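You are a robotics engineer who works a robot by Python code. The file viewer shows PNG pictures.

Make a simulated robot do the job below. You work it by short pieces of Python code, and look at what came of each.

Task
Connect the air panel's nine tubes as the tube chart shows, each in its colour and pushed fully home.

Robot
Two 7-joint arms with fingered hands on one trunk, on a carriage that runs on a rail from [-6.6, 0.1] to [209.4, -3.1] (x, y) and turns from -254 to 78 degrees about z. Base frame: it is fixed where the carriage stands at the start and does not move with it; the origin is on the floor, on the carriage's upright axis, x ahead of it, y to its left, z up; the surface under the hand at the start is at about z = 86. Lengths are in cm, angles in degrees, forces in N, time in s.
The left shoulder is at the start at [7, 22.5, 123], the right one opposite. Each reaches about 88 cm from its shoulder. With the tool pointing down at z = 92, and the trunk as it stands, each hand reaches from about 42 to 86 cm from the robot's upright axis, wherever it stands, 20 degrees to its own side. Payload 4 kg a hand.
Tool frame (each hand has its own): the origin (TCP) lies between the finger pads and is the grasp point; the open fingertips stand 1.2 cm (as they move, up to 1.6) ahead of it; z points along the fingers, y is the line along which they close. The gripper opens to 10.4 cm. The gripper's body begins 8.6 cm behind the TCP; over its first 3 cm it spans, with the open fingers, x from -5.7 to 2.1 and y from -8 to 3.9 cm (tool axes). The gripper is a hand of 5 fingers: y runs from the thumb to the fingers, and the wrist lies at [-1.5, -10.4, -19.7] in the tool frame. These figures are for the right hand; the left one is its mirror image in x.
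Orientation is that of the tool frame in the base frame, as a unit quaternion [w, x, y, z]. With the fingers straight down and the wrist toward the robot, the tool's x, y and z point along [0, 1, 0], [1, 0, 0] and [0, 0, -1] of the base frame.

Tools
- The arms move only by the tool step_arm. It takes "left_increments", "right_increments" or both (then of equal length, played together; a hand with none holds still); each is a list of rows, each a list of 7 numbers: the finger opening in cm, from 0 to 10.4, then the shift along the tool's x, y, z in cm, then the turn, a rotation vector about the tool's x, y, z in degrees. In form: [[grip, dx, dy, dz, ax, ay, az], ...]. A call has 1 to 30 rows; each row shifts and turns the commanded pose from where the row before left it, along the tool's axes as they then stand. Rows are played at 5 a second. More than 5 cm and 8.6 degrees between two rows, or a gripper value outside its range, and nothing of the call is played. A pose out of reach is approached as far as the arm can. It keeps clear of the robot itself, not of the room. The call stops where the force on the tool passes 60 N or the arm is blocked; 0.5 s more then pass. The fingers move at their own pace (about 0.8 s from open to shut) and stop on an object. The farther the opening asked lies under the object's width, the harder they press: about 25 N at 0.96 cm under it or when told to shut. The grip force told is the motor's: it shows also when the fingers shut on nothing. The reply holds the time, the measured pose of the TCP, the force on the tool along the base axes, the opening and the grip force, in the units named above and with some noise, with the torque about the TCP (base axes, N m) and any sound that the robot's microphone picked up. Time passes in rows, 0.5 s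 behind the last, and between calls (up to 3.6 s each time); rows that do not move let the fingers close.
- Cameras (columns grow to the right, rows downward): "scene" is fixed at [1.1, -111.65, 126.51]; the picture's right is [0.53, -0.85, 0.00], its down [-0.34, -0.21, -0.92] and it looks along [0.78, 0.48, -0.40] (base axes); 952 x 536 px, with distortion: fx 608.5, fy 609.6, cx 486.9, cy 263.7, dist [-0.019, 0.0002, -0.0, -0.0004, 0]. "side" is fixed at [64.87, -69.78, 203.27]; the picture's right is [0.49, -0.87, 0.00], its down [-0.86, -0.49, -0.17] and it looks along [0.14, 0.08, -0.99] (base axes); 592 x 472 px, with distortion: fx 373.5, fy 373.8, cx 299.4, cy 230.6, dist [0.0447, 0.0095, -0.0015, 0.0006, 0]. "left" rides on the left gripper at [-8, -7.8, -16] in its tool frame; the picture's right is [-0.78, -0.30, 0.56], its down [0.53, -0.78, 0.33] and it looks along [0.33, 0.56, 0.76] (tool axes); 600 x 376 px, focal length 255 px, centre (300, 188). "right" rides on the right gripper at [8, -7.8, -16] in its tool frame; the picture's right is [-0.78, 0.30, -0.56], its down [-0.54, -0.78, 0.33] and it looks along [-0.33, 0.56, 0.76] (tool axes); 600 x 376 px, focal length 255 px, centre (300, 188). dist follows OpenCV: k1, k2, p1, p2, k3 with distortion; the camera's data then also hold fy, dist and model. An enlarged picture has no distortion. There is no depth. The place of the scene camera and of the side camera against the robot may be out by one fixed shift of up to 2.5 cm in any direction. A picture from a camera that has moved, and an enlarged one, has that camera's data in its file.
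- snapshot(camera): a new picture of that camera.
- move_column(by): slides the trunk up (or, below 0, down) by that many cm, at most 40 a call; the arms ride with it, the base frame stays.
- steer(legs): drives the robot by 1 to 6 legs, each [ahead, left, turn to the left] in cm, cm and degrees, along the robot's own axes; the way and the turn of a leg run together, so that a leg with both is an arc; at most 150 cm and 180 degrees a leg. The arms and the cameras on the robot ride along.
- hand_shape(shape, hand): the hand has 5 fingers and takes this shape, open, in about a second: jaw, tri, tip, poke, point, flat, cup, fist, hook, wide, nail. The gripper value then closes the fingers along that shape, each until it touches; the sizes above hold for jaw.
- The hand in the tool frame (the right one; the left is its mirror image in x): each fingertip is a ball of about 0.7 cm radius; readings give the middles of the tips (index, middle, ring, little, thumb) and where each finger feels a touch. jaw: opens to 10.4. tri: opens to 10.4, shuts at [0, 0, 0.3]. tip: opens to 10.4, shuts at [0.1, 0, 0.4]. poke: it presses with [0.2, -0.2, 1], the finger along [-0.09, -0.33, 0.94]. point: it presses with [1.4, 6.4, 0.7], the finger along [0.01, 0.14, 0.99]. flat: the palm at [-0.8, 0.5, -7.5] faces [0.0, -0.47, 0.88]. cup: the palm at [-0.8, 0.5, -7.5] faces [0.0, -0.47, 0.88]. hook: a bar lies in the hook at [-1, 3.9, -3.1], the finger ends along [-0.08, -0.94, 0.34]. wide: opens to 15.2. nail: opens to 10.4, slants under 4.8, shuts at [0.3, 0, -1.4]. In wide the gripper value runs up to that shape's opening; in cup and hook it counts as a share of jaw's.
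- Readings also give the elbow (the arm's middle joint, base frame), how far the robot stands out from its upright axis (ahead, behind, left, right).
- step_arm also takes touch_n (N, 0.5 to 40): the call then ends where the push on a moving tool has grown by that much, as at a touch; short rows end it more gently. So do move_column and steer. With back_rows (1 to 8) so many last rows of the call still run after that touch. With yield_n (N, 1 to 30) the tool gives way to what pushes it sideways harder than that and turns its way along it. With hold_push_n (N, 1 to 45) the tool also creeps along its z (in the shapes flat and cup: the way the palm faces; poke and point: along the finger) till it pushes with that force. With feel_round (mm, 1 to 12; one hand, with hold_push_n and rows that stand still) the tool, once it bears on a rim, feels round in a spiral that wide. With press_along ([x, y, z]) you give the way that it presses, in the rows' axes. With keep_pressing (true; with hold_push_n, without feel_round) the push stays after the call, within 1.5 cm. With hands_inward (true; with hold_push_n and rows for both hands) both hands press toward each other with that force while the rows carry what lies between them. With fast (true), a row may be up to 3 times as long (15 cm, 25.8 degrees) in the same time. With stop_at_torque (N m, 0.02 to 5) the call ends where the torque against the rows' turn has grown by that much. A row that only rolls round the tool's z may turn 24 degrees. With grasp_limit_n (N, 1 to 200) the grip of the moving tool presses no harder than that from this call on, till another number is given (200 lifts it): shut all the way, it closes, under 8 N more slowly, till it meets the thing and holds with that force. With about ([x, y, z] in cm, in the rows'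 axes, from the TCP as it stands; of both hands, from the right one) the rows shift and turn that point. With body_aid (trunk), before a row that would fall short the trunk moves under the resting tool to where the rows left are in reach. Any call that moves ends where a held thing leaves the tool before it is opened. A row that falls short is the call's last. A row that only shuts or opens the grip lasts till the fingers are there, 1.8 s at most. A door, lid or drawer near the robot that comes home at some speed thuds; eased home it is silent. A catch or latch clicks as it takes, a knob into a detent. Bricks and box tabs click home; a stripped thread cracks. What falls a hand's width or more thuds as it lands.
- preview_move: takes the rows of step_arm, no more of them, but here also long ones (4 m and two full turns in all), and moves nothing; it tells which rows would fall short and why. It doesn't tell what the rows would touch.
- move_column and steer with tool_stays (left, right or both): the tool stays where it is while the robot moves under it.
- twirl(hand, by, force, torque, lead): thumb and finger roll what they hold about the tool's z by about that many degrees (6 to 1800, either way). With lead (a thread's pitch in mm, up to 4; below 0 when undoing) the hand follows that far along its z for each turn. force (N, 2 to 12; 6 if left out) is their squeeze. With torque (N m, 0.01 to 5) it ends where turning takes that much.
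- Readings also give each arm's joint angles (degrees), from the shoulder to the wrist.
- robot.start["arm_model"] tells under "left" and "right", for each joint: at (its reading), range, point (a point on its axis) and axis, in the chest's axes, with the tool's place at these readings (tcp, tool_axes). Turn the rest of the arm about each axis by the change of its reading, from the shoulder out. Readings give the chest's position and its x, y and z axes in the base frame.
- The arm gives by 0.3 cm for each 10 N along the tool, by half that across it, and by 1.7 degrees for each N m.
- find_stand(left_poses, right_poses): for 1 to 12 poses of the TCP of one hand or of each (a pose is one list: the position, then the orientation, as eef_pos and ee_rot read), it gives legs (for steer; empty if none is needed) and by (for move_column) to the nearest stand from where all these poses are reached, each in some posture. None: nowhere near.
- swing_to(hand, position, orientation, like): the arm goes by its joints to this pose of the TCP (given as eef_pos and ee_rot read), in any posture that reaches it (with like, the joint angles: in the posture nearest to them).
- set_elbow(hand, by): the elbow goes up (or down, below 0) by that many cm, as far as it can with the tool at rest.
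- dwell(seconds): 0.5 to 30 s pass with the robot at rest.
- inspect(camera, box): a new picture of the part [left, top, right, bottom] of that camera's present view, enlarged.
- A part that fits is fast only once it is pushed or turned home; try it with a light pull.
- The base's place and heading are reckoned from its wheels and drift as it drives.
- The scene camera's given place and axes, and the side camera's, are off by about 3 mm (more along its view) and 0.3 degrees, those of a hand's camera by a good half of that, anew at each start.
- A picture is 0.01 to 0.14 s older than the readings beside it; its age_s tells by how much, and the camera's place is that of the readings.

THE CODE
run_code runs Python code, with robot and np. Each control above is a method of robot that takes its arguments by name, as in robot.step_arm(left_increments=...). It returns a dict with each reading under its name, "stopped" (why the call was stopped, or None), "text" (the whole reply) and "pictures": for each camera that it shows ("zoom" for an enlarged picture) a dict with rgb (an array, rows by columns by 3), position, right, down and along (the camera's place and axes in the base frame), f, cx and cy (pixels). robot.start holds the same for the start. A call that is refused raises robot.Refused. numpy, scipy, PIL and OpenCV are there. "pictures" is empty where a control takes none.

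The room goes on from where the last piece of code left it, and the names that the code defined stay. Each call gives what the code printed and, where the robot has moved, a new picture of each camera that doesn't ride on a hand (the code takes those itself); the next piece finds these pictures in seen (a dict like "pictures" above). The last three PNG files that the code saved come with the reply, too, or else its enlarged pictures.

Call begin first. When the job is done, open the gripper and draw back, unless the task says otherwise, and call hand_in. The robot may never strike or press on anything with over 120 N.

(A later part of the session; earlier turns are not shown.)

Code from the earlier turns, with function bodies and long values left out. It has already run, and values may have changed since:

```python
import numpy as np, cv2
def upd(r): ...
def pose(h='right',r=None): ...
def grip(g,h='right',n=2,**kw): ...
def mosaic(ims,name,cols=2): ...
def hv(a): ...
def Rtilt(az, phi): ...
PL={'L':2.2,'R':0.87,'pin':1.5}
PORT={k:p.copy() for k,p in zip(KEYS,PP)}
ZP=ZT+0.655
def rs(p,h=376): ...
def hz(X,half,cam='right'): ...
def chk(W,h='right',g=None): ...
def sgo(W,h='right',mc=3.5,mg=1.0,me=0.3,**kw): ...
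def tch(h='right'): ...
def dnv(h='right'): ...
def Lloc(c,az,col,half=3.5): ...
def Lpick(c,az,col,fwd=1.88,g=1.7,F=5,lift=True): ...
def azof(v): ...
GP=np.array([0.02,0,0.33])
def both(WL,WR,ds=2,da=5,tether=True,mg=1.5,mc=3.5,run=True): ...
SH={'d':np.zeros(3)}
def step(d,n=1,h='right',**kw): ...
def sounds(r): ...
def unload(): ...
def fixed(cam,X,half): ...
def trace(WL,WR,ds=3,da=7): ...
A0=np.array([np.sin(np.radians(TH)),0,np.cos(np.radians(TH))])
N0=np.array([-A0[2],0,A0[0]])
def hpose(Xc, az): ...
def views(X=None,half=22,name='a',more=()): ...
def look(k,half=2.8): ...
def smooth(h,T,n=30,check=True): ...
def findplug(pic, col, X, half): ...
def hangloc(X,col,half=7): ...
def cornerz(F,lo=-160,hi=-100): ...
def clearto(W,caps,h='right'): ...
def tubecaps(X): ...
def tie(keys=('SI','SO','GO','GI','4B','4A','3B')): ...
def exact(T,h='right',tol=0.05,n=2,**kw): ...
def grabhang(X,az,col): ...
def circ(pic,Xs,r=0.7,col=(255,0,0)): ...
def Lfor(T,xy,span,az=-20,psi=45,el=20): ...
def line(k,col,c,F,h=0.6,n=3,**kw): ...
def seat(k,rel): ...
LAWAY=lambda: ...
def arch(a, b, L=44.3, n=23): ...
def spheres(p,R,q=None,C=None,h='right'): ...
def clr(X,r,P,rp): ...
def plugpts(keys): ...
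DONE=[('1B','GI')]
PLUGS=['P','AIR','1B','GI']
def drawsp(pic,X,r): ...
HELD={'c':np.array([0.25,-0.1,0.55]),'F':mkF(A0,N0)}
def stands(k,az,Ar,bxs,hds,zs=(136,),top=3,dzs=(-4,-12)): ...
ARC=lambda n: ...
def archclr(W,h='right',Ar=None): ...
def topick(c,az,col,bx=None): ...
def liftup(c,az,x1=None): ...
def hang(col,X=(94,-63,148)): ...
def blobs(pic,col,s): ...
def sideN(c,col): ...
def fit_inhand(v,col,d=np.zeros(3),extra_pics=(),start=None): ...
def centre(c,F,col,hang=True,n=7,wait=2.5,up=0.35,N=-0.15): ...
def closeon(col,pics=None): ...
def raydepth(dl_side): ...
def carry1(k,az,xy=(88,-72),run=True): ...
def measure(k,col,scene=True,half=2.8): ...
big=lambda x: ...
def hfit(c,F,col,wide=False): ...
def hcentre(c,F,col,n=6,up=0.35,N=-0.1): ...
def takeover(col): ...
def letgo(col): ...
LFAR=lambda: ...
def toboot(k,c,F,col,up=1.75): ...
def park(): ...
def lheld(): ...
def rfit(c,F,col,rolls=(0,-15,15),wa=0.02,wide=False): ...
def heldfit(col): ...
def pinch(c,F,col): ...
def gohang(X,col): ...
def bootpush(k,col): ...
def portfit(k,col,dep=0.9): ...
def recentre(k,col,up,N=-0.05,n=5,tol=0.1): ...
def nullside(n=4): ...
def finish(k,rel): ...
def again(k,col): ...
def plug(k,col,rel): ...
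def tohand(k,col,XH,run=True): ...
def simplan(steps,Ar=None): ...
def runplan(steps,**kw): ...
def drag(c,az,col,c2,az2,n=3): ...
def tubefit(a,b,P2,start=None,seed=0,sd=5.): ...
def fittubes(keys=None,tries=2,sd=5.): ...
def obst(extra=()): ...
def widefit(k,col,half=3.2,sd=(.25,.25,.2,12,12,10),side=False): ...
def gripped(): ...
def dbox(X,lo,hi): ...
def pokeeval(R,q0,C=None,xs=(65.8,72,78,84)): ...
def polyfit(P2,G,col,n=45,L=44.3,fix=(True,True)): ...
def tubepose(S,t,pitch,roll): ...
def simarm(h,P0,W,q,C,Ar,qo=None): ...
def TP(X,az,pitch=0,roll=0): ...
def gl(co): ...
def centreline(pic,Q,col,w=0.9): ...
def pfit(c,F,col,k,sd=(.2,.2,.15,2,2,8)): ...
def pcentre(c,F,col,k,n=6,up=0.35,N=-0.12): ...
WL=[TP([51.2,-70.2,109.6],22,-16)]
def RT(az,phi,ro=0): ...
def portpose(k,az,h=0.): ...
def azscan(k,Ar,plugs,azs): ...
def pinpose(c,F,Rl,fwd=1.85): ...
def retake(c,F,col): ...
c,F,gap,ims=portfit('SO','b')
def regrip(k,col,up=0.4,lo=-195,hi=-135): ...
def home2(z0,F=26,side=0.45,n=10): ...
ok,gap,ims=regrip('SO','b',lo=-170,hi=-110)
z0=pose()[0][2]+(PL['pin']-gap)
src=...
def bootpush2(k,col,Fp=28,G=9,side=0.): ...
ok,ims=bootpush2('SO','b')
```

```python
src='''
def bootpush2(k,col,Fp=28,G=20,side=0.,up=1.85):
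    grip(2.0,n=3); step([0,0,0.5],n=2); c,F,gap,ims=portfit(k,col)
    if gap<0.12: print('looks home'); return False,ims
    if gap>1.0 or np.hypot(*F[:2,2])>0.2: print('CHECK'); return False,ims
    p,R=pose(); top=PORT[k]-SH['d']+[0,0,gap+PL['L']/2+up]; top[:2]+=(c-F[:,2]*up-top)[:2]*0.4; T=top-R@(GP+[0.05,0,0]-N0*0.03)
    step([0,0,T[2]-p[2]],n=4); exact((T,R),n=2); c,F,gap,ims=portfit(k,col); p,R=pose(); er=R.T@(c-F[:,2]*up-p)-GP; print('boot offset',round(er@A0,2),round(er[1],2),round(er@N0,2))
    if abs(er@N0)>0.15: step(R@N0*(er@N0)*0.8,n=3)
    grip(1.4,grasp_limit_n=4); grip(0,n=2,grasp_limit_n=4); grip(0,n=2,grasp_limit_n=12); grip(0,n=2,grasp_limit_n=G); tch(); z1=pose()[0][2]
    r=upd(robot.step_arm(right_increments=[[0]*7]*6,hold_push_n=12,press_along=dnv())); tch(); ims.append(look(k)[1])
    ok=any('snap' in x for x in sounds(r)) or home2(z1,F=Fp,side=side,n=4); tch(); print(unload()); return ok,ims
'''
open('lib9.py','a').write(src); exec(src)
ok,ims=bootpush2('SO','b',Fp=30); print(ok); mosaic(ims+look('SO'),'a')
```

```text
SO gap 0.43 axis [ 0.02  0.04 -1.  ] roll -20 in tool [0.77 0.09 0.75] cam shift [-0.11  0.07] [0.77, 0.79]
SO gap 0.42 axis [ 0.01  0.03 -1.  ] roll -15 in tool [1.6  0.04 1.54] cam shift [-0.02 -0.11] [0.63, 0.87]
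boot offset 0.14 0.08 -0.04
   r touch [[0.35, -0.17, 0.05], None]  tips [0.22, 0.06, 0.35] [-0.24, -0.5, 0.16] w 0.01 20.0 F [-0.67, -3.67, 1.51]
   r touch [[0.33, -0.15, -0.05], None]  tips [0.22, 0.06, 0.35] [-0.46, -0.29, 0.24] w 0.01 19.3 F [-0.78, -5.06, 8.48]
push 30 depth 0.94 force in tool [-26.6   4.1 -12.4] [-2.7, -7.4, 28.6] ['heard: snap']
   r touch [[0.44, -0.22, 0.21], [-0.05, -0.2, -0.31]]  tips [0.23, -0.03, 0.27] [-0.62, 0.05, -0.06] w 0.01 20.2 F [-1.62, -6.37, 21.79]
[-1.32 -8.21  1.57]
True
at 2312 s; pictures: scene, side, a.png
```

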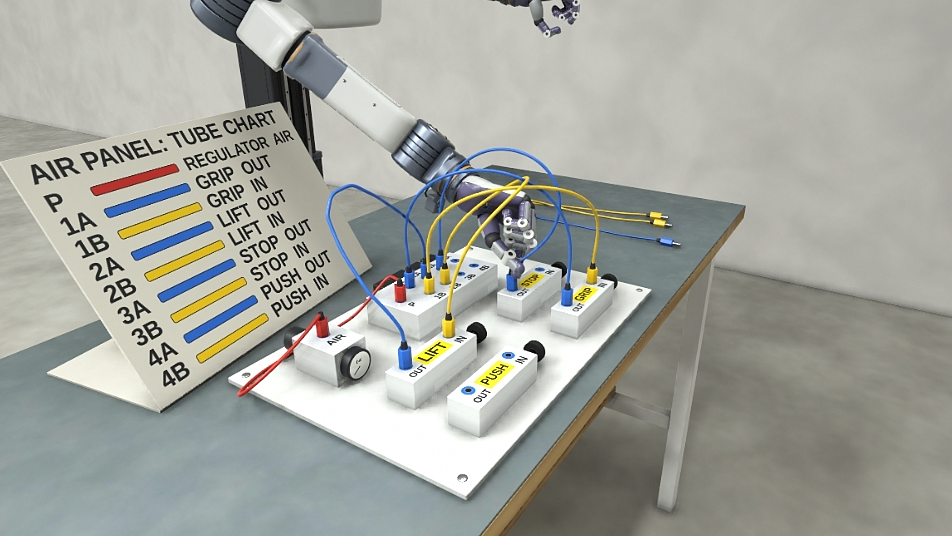

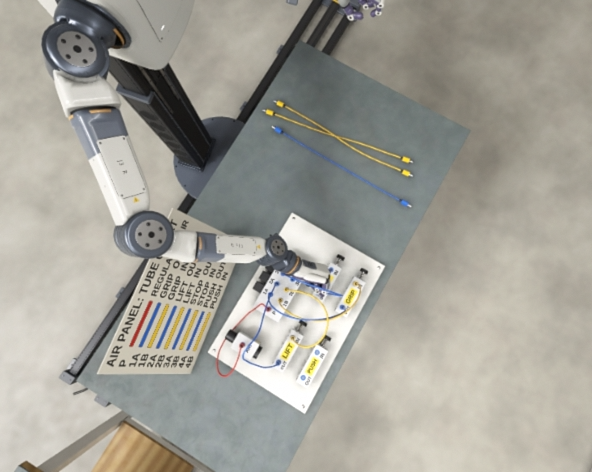

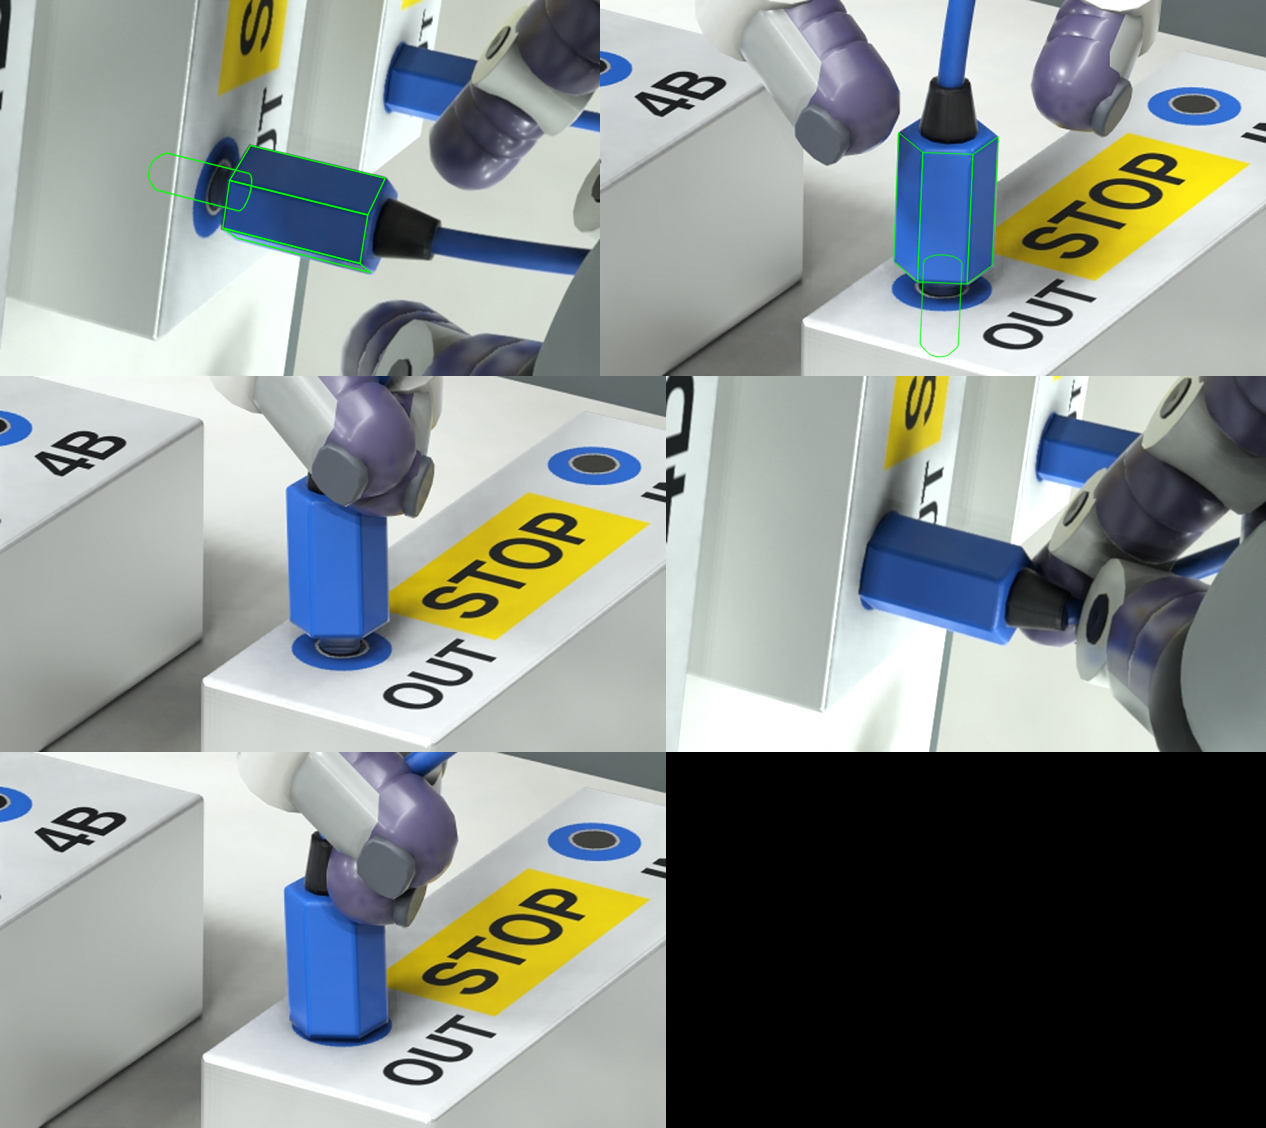

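```python
grip(2.4,n=4); tch(); PLUGS.append('SO'); DONE.append(('3A','SO'))
p,R=pose(); sgo([(p-R@N0*1.5+[0,0,0.3],R)],ds=0.5,touch_n=3); upd(robot.dwell(seconds=1))
views([70,-68,102],15,more=look('SO'))
```

```text
r touch None  tips [-0.03, 1.96, 0.43] [-0.01, -2.04, 0.3] w 2.31 0.1 F [-0.37, -1.42, -0.13]
miss 0.52 0.0
at 2317 s; pictures: scene, side, a.png
```

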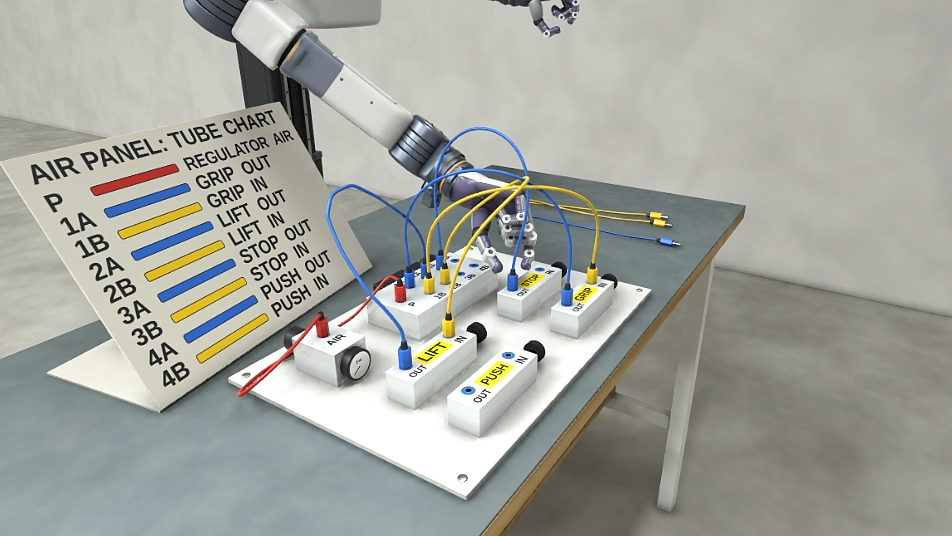

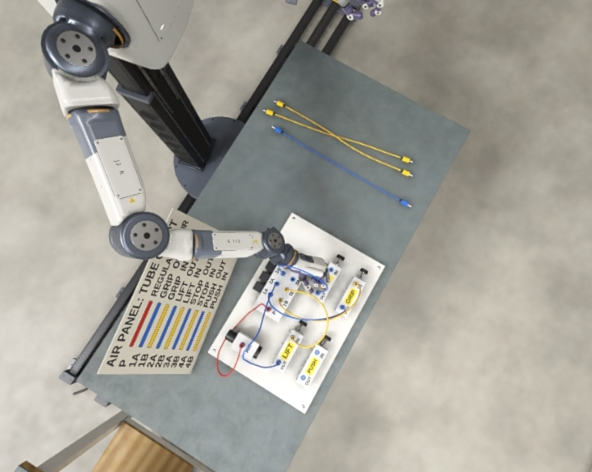

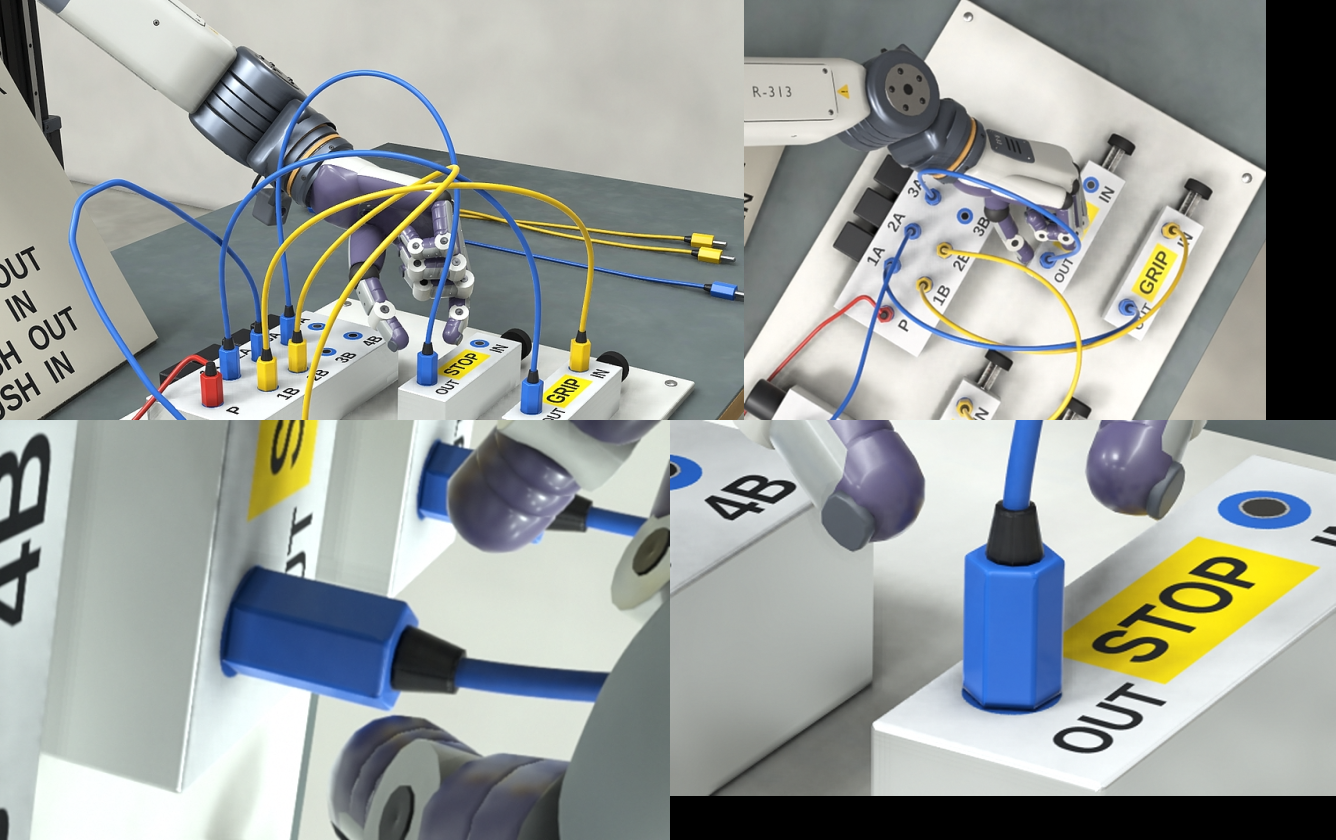

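```python
p,R=pose(); W=[(p+[4,2.5,1.0],Rtilt(-148,50)),(p+[12,4,4],Rtilt(-160,50)),(np.array([86,-64,108.]),Rtilt(-160,45))]
print(chk(W)); r=sgo(W,ds=1.0,da=3,touch_n=4); upd(robot.dwell(seconds=2)); print(r['stopped'])
ims=fittubes(tries=3,sd=6.); mosaic(ims,'a')
```

```text
{'chart': 7.9, 'err': 0.0, 'gap': 21.9, 'low': 97.6, 'jm': 24.7, 'q': [67, 43, -91, 106, 14, -90, 45], 'pv': 'every row is in reach'}
None
1B GI [0.11, 0.11, 0.11, 0.11] top [ 63.2 -78.1 107.2]
1A GO [0.12, 0.12, 0.12, 0.12] top [ 60.6 -73.1 109.2]
2B LI [0.11, 0.11, 0.11, 0.11] top [ 61.9 -78.8 108.5]
2A LO [0.26, 0.26, 0.26, 0.25] top [ 47.8 -64.1 108.9]
3A SO [0.09, 0.09, 0.08] top [ 74.6 -67.4 110.7]
at 2330 s; pictures: scene, side, a.png
```

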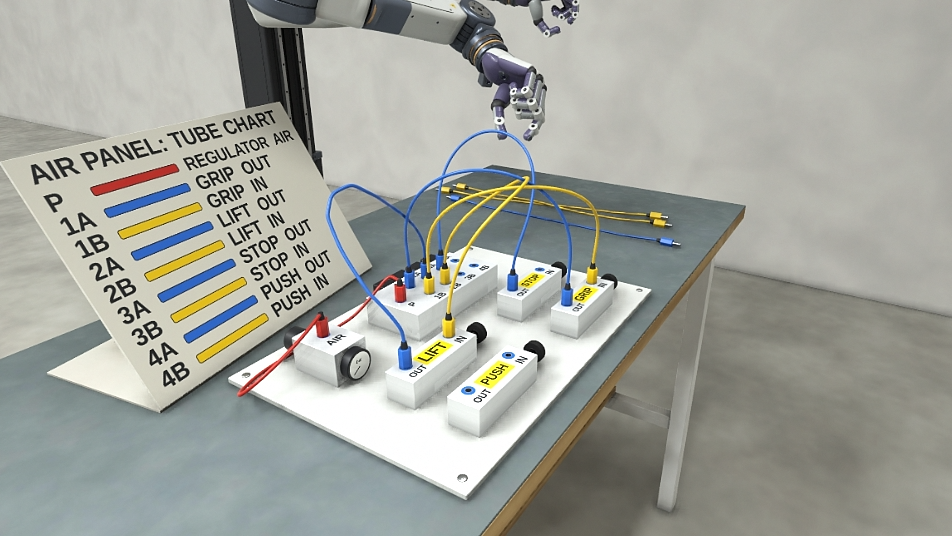

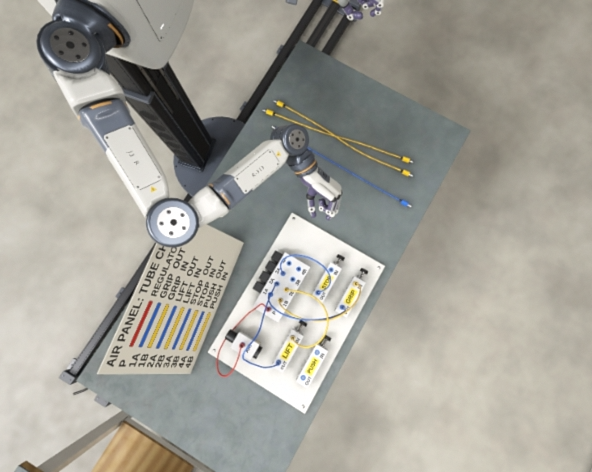

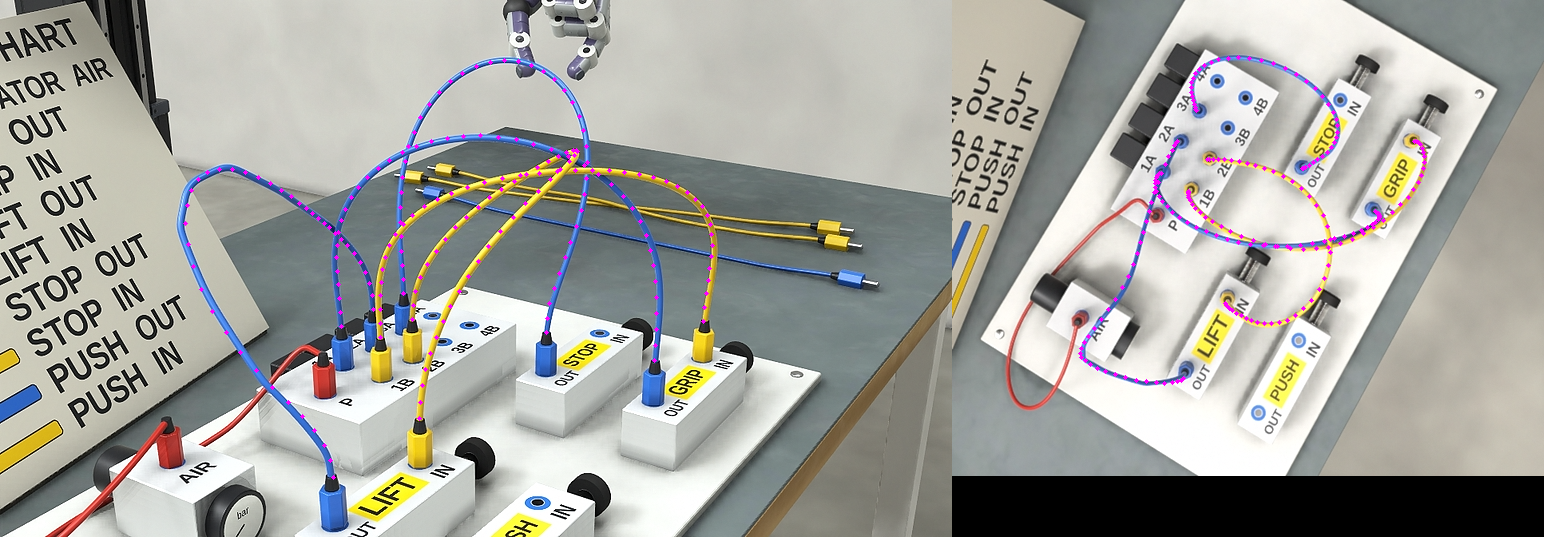

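```python
Rn=Rtilt(-175,25)
W=[(np.array([82,-67.4,109.]),Rn),(np.array([77.5,-67.4,108.3]),Rn),(np.array([69,-67.4,110.]),Rn),(np.array([62.5,-67.4,109.]),Rn)]
print(chk(W),archclr(W,Ar=obst()[:-41]))
sgo(W[:1],g=0.8,ds=2); r=sgo(W[1:],ds=0.8,touch_n=3); upd(robot.dwell(seconds=1.5)); a1=fixed('scene',[66,-68,104],14); a2=fixed('side',[66,-68,104],16)
r=sgo([(np.array([68,-67,113.]),Rn),(np.array([76,-65,120.]),Rn)],ds=1.0,touch_n=3); upd(robot.dwell(seconds=2.5))
views([66,-68,102],15,more=[a1,a2])
```

```text
{'chart': 13.2, 'err': 0.0, 'gap': 23.7, 'low': 112.7, 'jm': 27.2, 'q': [64, 71, -79, 94, 38, -59, 37], 'pv': 'every row is in reach'} arch 2.2 at 22/22, plugs 14.0
miss 0.39 0.2
miss 0.36 0.3
at 2351 s; pictures: scene, side, a.png
```

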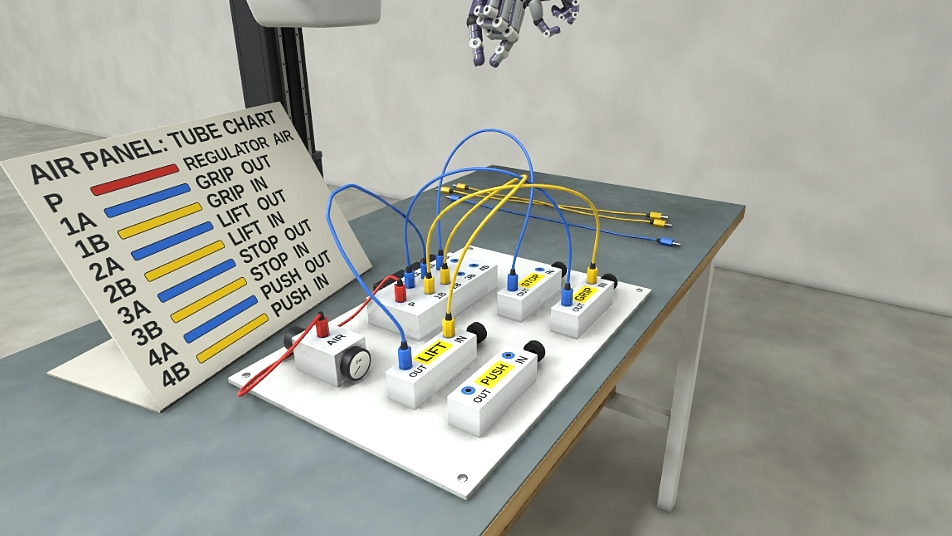

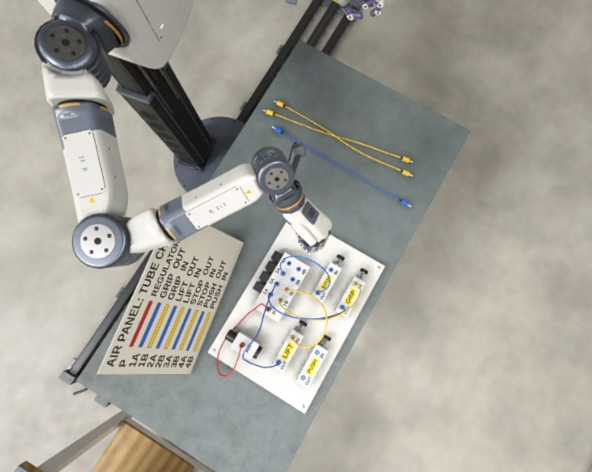

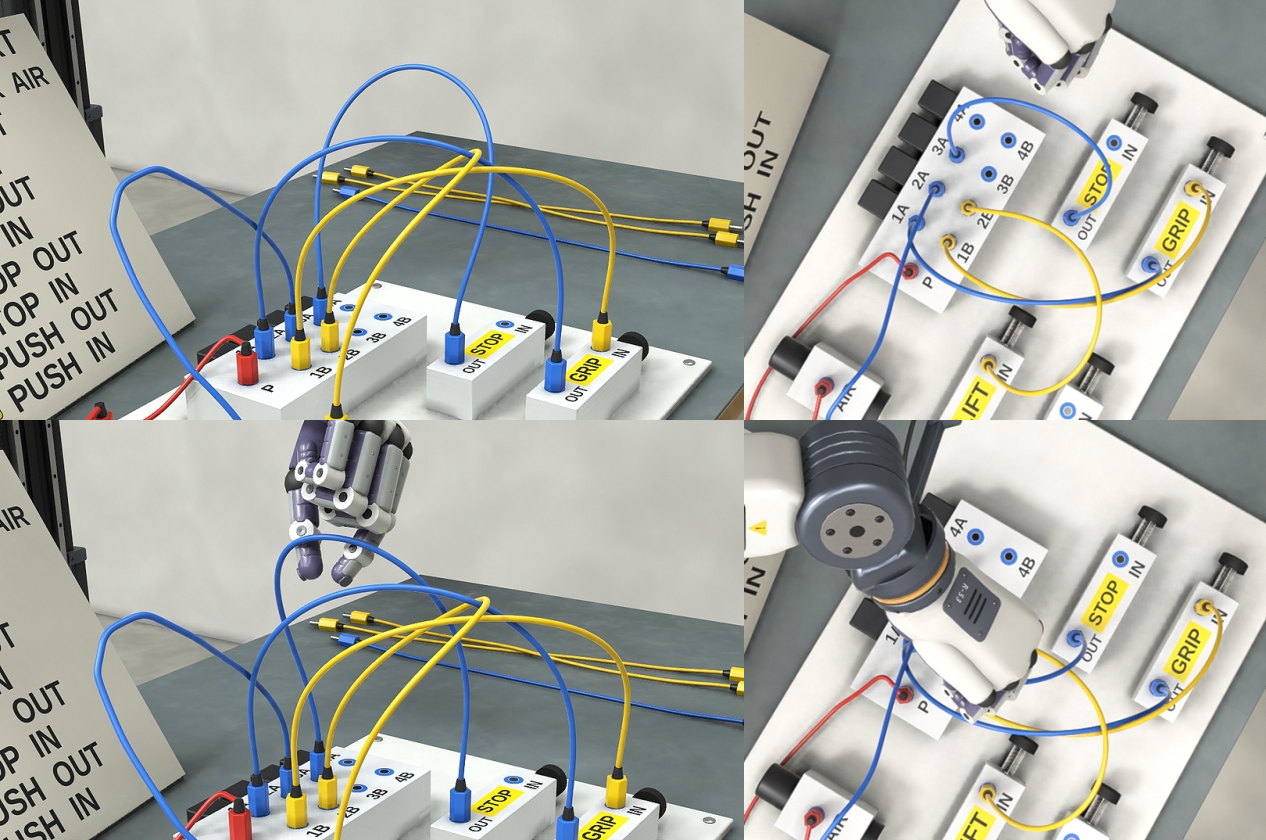

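```python
sgo([(np.array([76,-62,125.]),Rn)],g=2.6); park()
c1=np.array([116.95,-32.35,ZP]); W=topick(c1,90,'y',74); sgo(W,'left',g=1.7); c,az,v=Lloc(c1,90,'y')
mosaic([v,hz(np.array([115.5,-57,86.3]),5,'left'),rs(fixed('side',[115.5,-57,86.3],6))],'a')
```

```text
arch 13.3 at 1/10, plugs 29.9
{'chart': np.float64(20.3), 'err': 0, 'gap': np.float64(32.7), 'low': np.float64(119.0)}
{'chart': 24.8, 'err': 0.0, 'gap': 33.0, 'low': 91.3, 'jm': 14.7, 'q': [31, 55, -83, 104, 20, -90, 146], 'pv': 'every row is in reach'} arch 26.2 at 1/32, plugs 37.6
miss 0.39 0.3
located [116.95 -32.81  86.61] 91.7 0.022
Traceback (most recent call last):
  File "code292", line 3, in <module>
    mosaic([v,hz(np.array([115.5,-57,86.3]),5,'left'),rs(fixed('side',[115.5,-57,86.3],6))],'a')
              ~~^^^^^^^^^^^^^^^^^^^^^^^^^^^^^^^^^^^^^
RuntimeError: not in view of left
at 2361 s; pictures: scene, side, 3036_zoom.png
```

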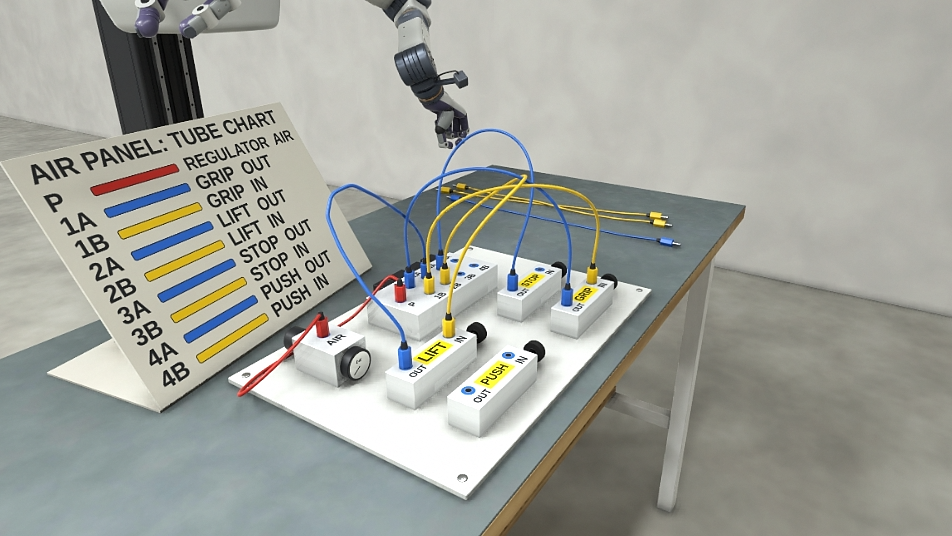

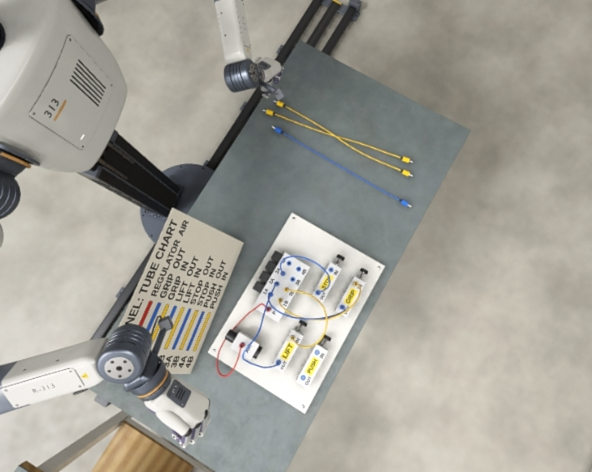

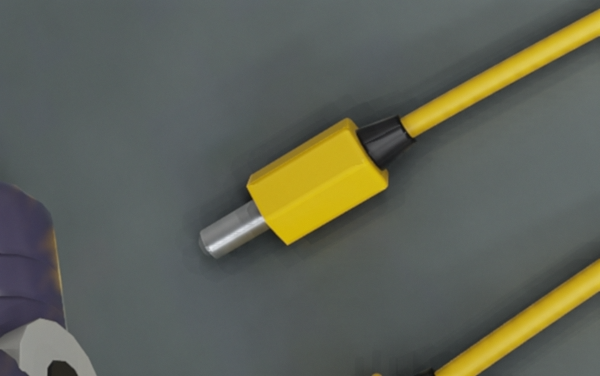

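```python
c,az,v=drag(c,az,'y',np.array([120.8,-33.0,ZP]),82,n=3)
mosaic([v,rs(fixed('side',[115.5,-57,86.3],7)),rs(fixed('scene',[115.5,-57,86.3],6))],'a')
```

```text
located [117.1  -32.94  86.61] 91.3 0.023
STOPPED: stopped in row 6 (left hand): the held thing left the tool; the commanded pose is now the measured one
miss 0.35 0.1
located [120.66 -33.08  86.61] 75.8 0.026
at 2371 s; pictures: scene, side, a.png
```

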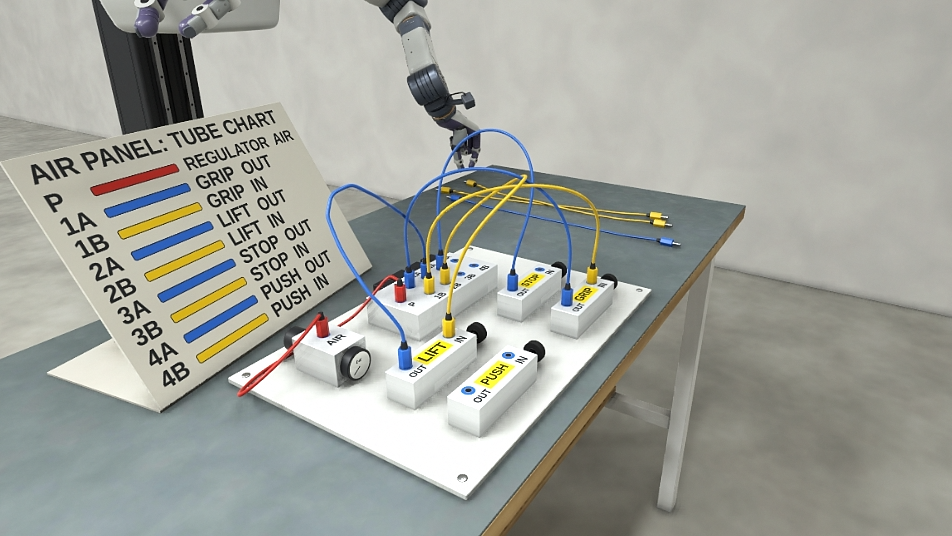

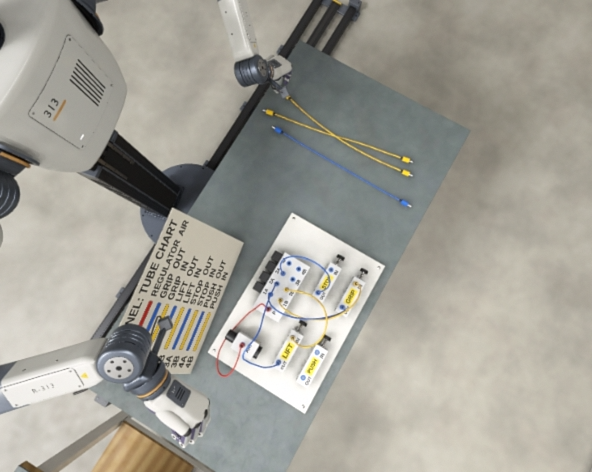

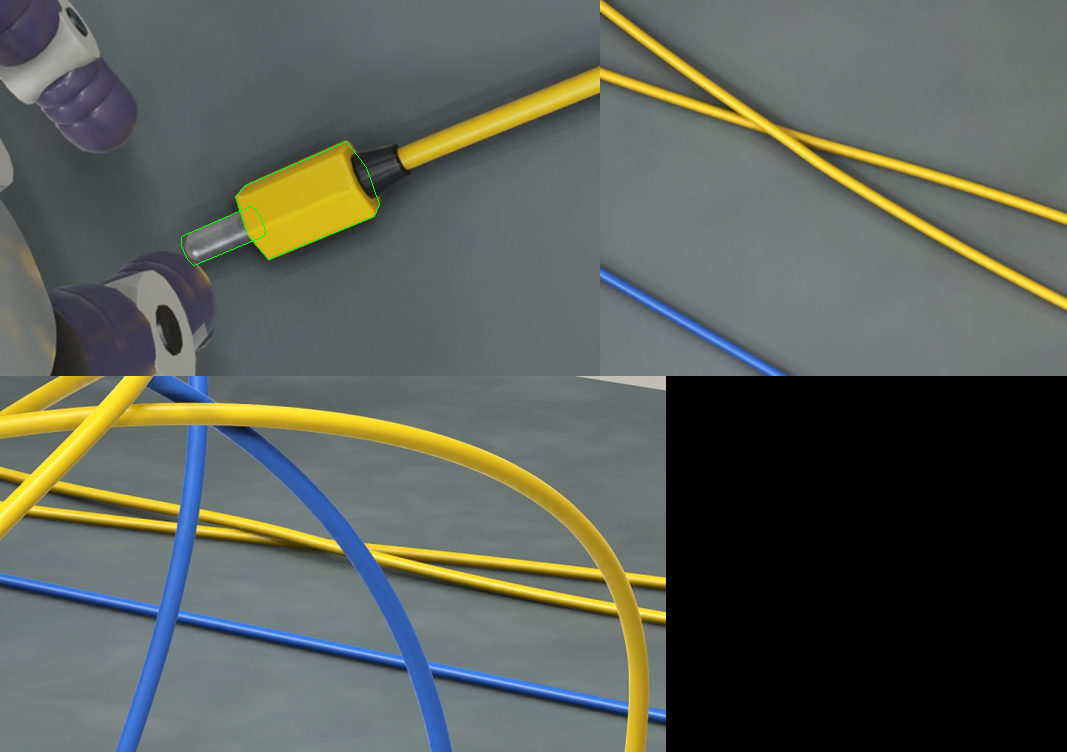

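```python
o=Lpick(c,az,'y'); print(lheld()); pL,RL=pose('left'); a0=hz(pL+RL@[-1.5,0,-0.7],3,'left')
if lheld():
    liftup(c,az,120); print(lheld()); a1=fixed('side',[112,-58,86.5],28)
    Y,P_=hang('y',X=(94,-63,143.3)); mosaic([a0,rs(a1)]+[rs(p) for p in P_],'a')
```

```text
miss 0.35 0.1
located [120.38 -33.08  86.61] 76.0 0.012
STOPPED: stopped in row 7 (left hand): the force on the tool changed by as much as was asked; the commanded pose now lies on the row's line, as far along as the tool got
dz 0.02
   l touch [[-0.6, 1.45, -0.69], None]  tips [-0.32, 1.51, -1.41] [-0.28, -1.66, -1.49] w 1.74 0.2 F [0.12, 0.32, 2.52]
   l touch [[-0.5, 0.49, -1.21], [-0.32, -0.36, -1.51]]  tips [-0.35, 0.71, -1.5] [-0.13, -1.0, -1.62] w 0.44 5.1 F [0.7, 0.07, 2.19]
   l touch [[-0.38, 0.28, -1.33], [-0.34, -0.34, -1.45]]  tips [-0.34, 0.63, -1.46] [-0.29, -1.0, -1.59] w 0.3 2.5 F [0.1, -0.5, -0.3]
True
   l touch [[-0.37, 0.12, -1.36], [-0.27, -0.32, -1.39]]  tips [-0.48, 0.56, -1.36] [-0.31, -1.05, -1.5] w 0.17 6.9 F [-0.17, 0.0, 0.1]
miss 0.39 0.3
   l touch [[-0.44, 0.13, -1.28], [-0.38, -0.43, -1.38]]  tips [-0.48, 0.56, -1.36] [-0.41, -1.01, -1.49] w 0.17 6.4 F [-0.4, 0.0, -0.5]
{'chart': np.float64(20.4), 'err': np.float64(0.0), 'gap': np.float64(28.6), 'low': np.float64(125.2)}
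   l touch [[-0.27, 0.1, -1.26], [-0.3, -0.43, -1.34]]  tips [-0.44, 0.6, -1.38] [-0.32, -0.97, -1.48] w 0.1 6.5 F [-0.1, 0.3, 0.7]
True
   l touch [[-0.34, 0.16, -1.12], [-0.51, -0.4, -1.1]]  tips [-0.44, 0.6, -1.38] [-0.39, -0.87, -1.51] w 0.1 6.9 F [0.7, 0.7, 0.4]
[ 88.83 -63.48  95.39]
[ 88.83 -63.48  95.39]
[ 88.83 -63.48  95.39]
[ 88.83 -63.48  95.39]
at 2422 s; pictures: scene, side, a.png
```

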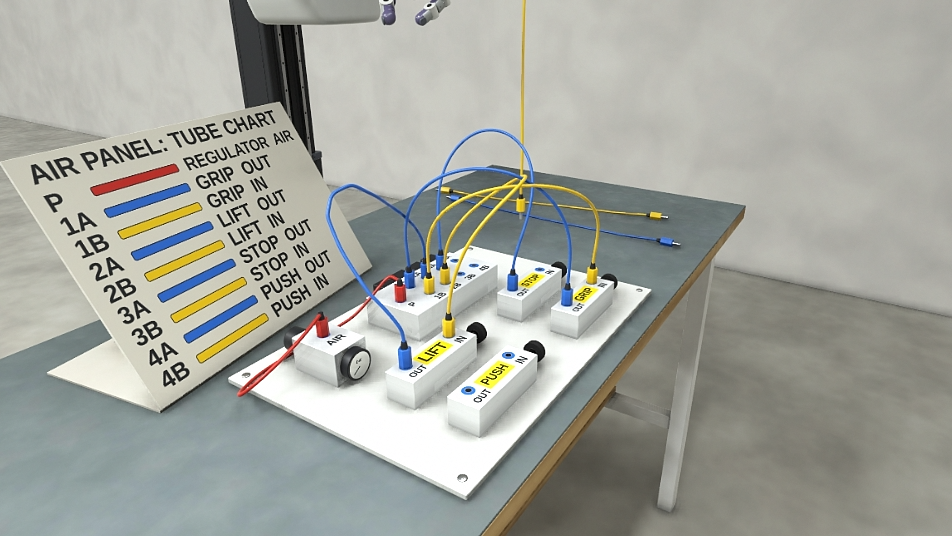

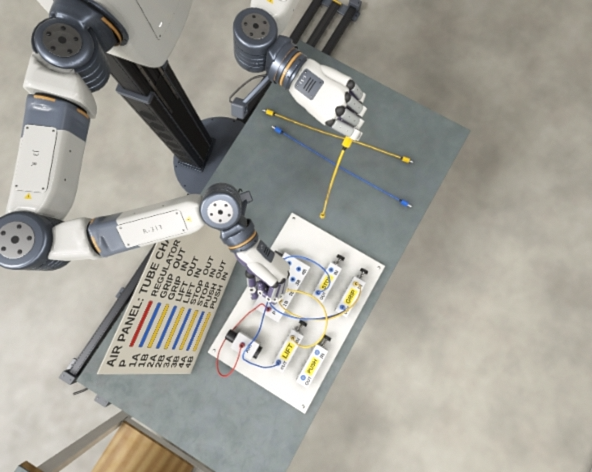

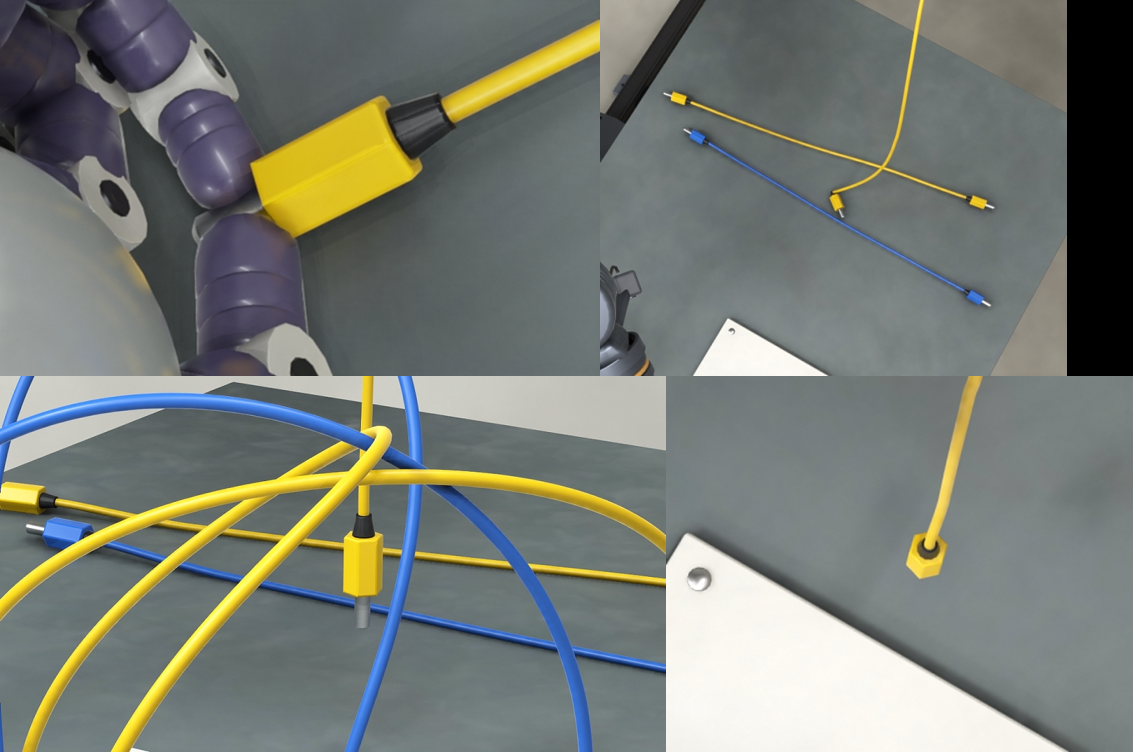

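```python
c,F=gohang(Y,'y'); ims=pinch(c,F,'y'); mosaic(ims,'a',cols=3)
SH['d']=np.zeros(3)
def carry3B(az,xy,run=False):
    p,R=pose(); c=p+R@HELD['c']; az0=azof(R@N0); az0=az0 if az0<0 else az0-360; T=PORT['3B']-SH['d']; b=-hv(az)
    W=[hpose(c+[-1,-0.5,1.5],az0),hpose(np.array([82,-68,98.5]),(az0+2*az)/3),hpose(T+b*6+[0,0,6.0],az),hpose(T+b*1+[0,0,5.2],az),hpose(T+[0,0,4.6],az)]
    WL=[Lfor(W[0],(93,-65),42,-12),Lfor(W[1],(90,-67),41,-16),Lfor(W[2],xy,40.5,-20),Lfor(W[3],xy,40,-22),Lfor(W[4],xy,39.5,-22)]
    print(az,xy,archclr(W,Ar=obst()[:-41]),archclr(W),both(WL,W,run=False))
    if run: both(WL,W,tether=False,ds=1.0,da=3); upd(robot.dwell(seconds=1.5)); tch(); tch('left')
    return WL,W
for az_,xy in ((-215,(84,-68)),(-215,(80,-66)),(-205,(82,-68))): WL,W=carry3B(az_,xy)
trace(WL,W)
```

```text
tube 2.4 arch 3.6 at 13/31, plugs 17.4
plug [ 88.69 -63.48  95.41] [ 0.01 -0.   -1.  ] -167.4 0.012
miss 0.34 0.4
  edge fit [[0.77, 0.61, 0.5], [0.16, None, None]] 0.045
  edge fit [[0.73, 0.65, 0.46], [0.17, None, None]] 0.054
  centre: along -0.24 y 0.07 N 0.36 turn 1.0 fit -1 top (-0.15, 0.07)
  edge fit [[0.72, 0.6, 0.5], [0.27, None, None]] 0.051
  centre: along 0.26 y -0.0 N 0.1 turn 0.8 fit -1 top (-0.05, 0.02)
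  edge fit [[0.74, 0.64, 0.51], [0.08, None, None]] 0.05
  centre: along 0.06 y -0.08 N -0.15 turn 1.3 fit -1 top (-0.1, 0.11)
  edge fit [[0.76, 0.6, 0.48], [0.11, None, None]] 0.057
  centre: along 0.39 y 0.2 N -0.16 turn 5.0 fit -1 top (-0.18, 0.1)
  edge fit [[0.7, 0.57, 0.52], [0.19, None, None]] 0.054
  centre: along -0.04 y 0.15 N -0.17 turn 0.4 fit -1 top (-0.05, 0.07)
  edge fit [[0.77, 0.6, 0.53], [0.23, None, None]] 0.061
  centre: along 0.06 y 0.2 N -0.03 turn 1.8 fit -1 top (-0.04, 0.01)
  edge fit [[0.75, 0.59, 0.54], [0.27, None, None]] 0.05
  centre: along 0.15 y -0.01 N -0.1 turn 0.2 fit -1 top (-0.04, 0.06)
Traceback (most recent call last):
  File "code295", line 1, in <module>
    c,F=gohang(Y,'y'); ims=pinch(c,F,'y'); mosaic(ims,'a',cols=3)
                           ~~~~~^^^^^^^^^
RuntimeError: not centred
at 2459 s; pictures: scene, side, c.png
```

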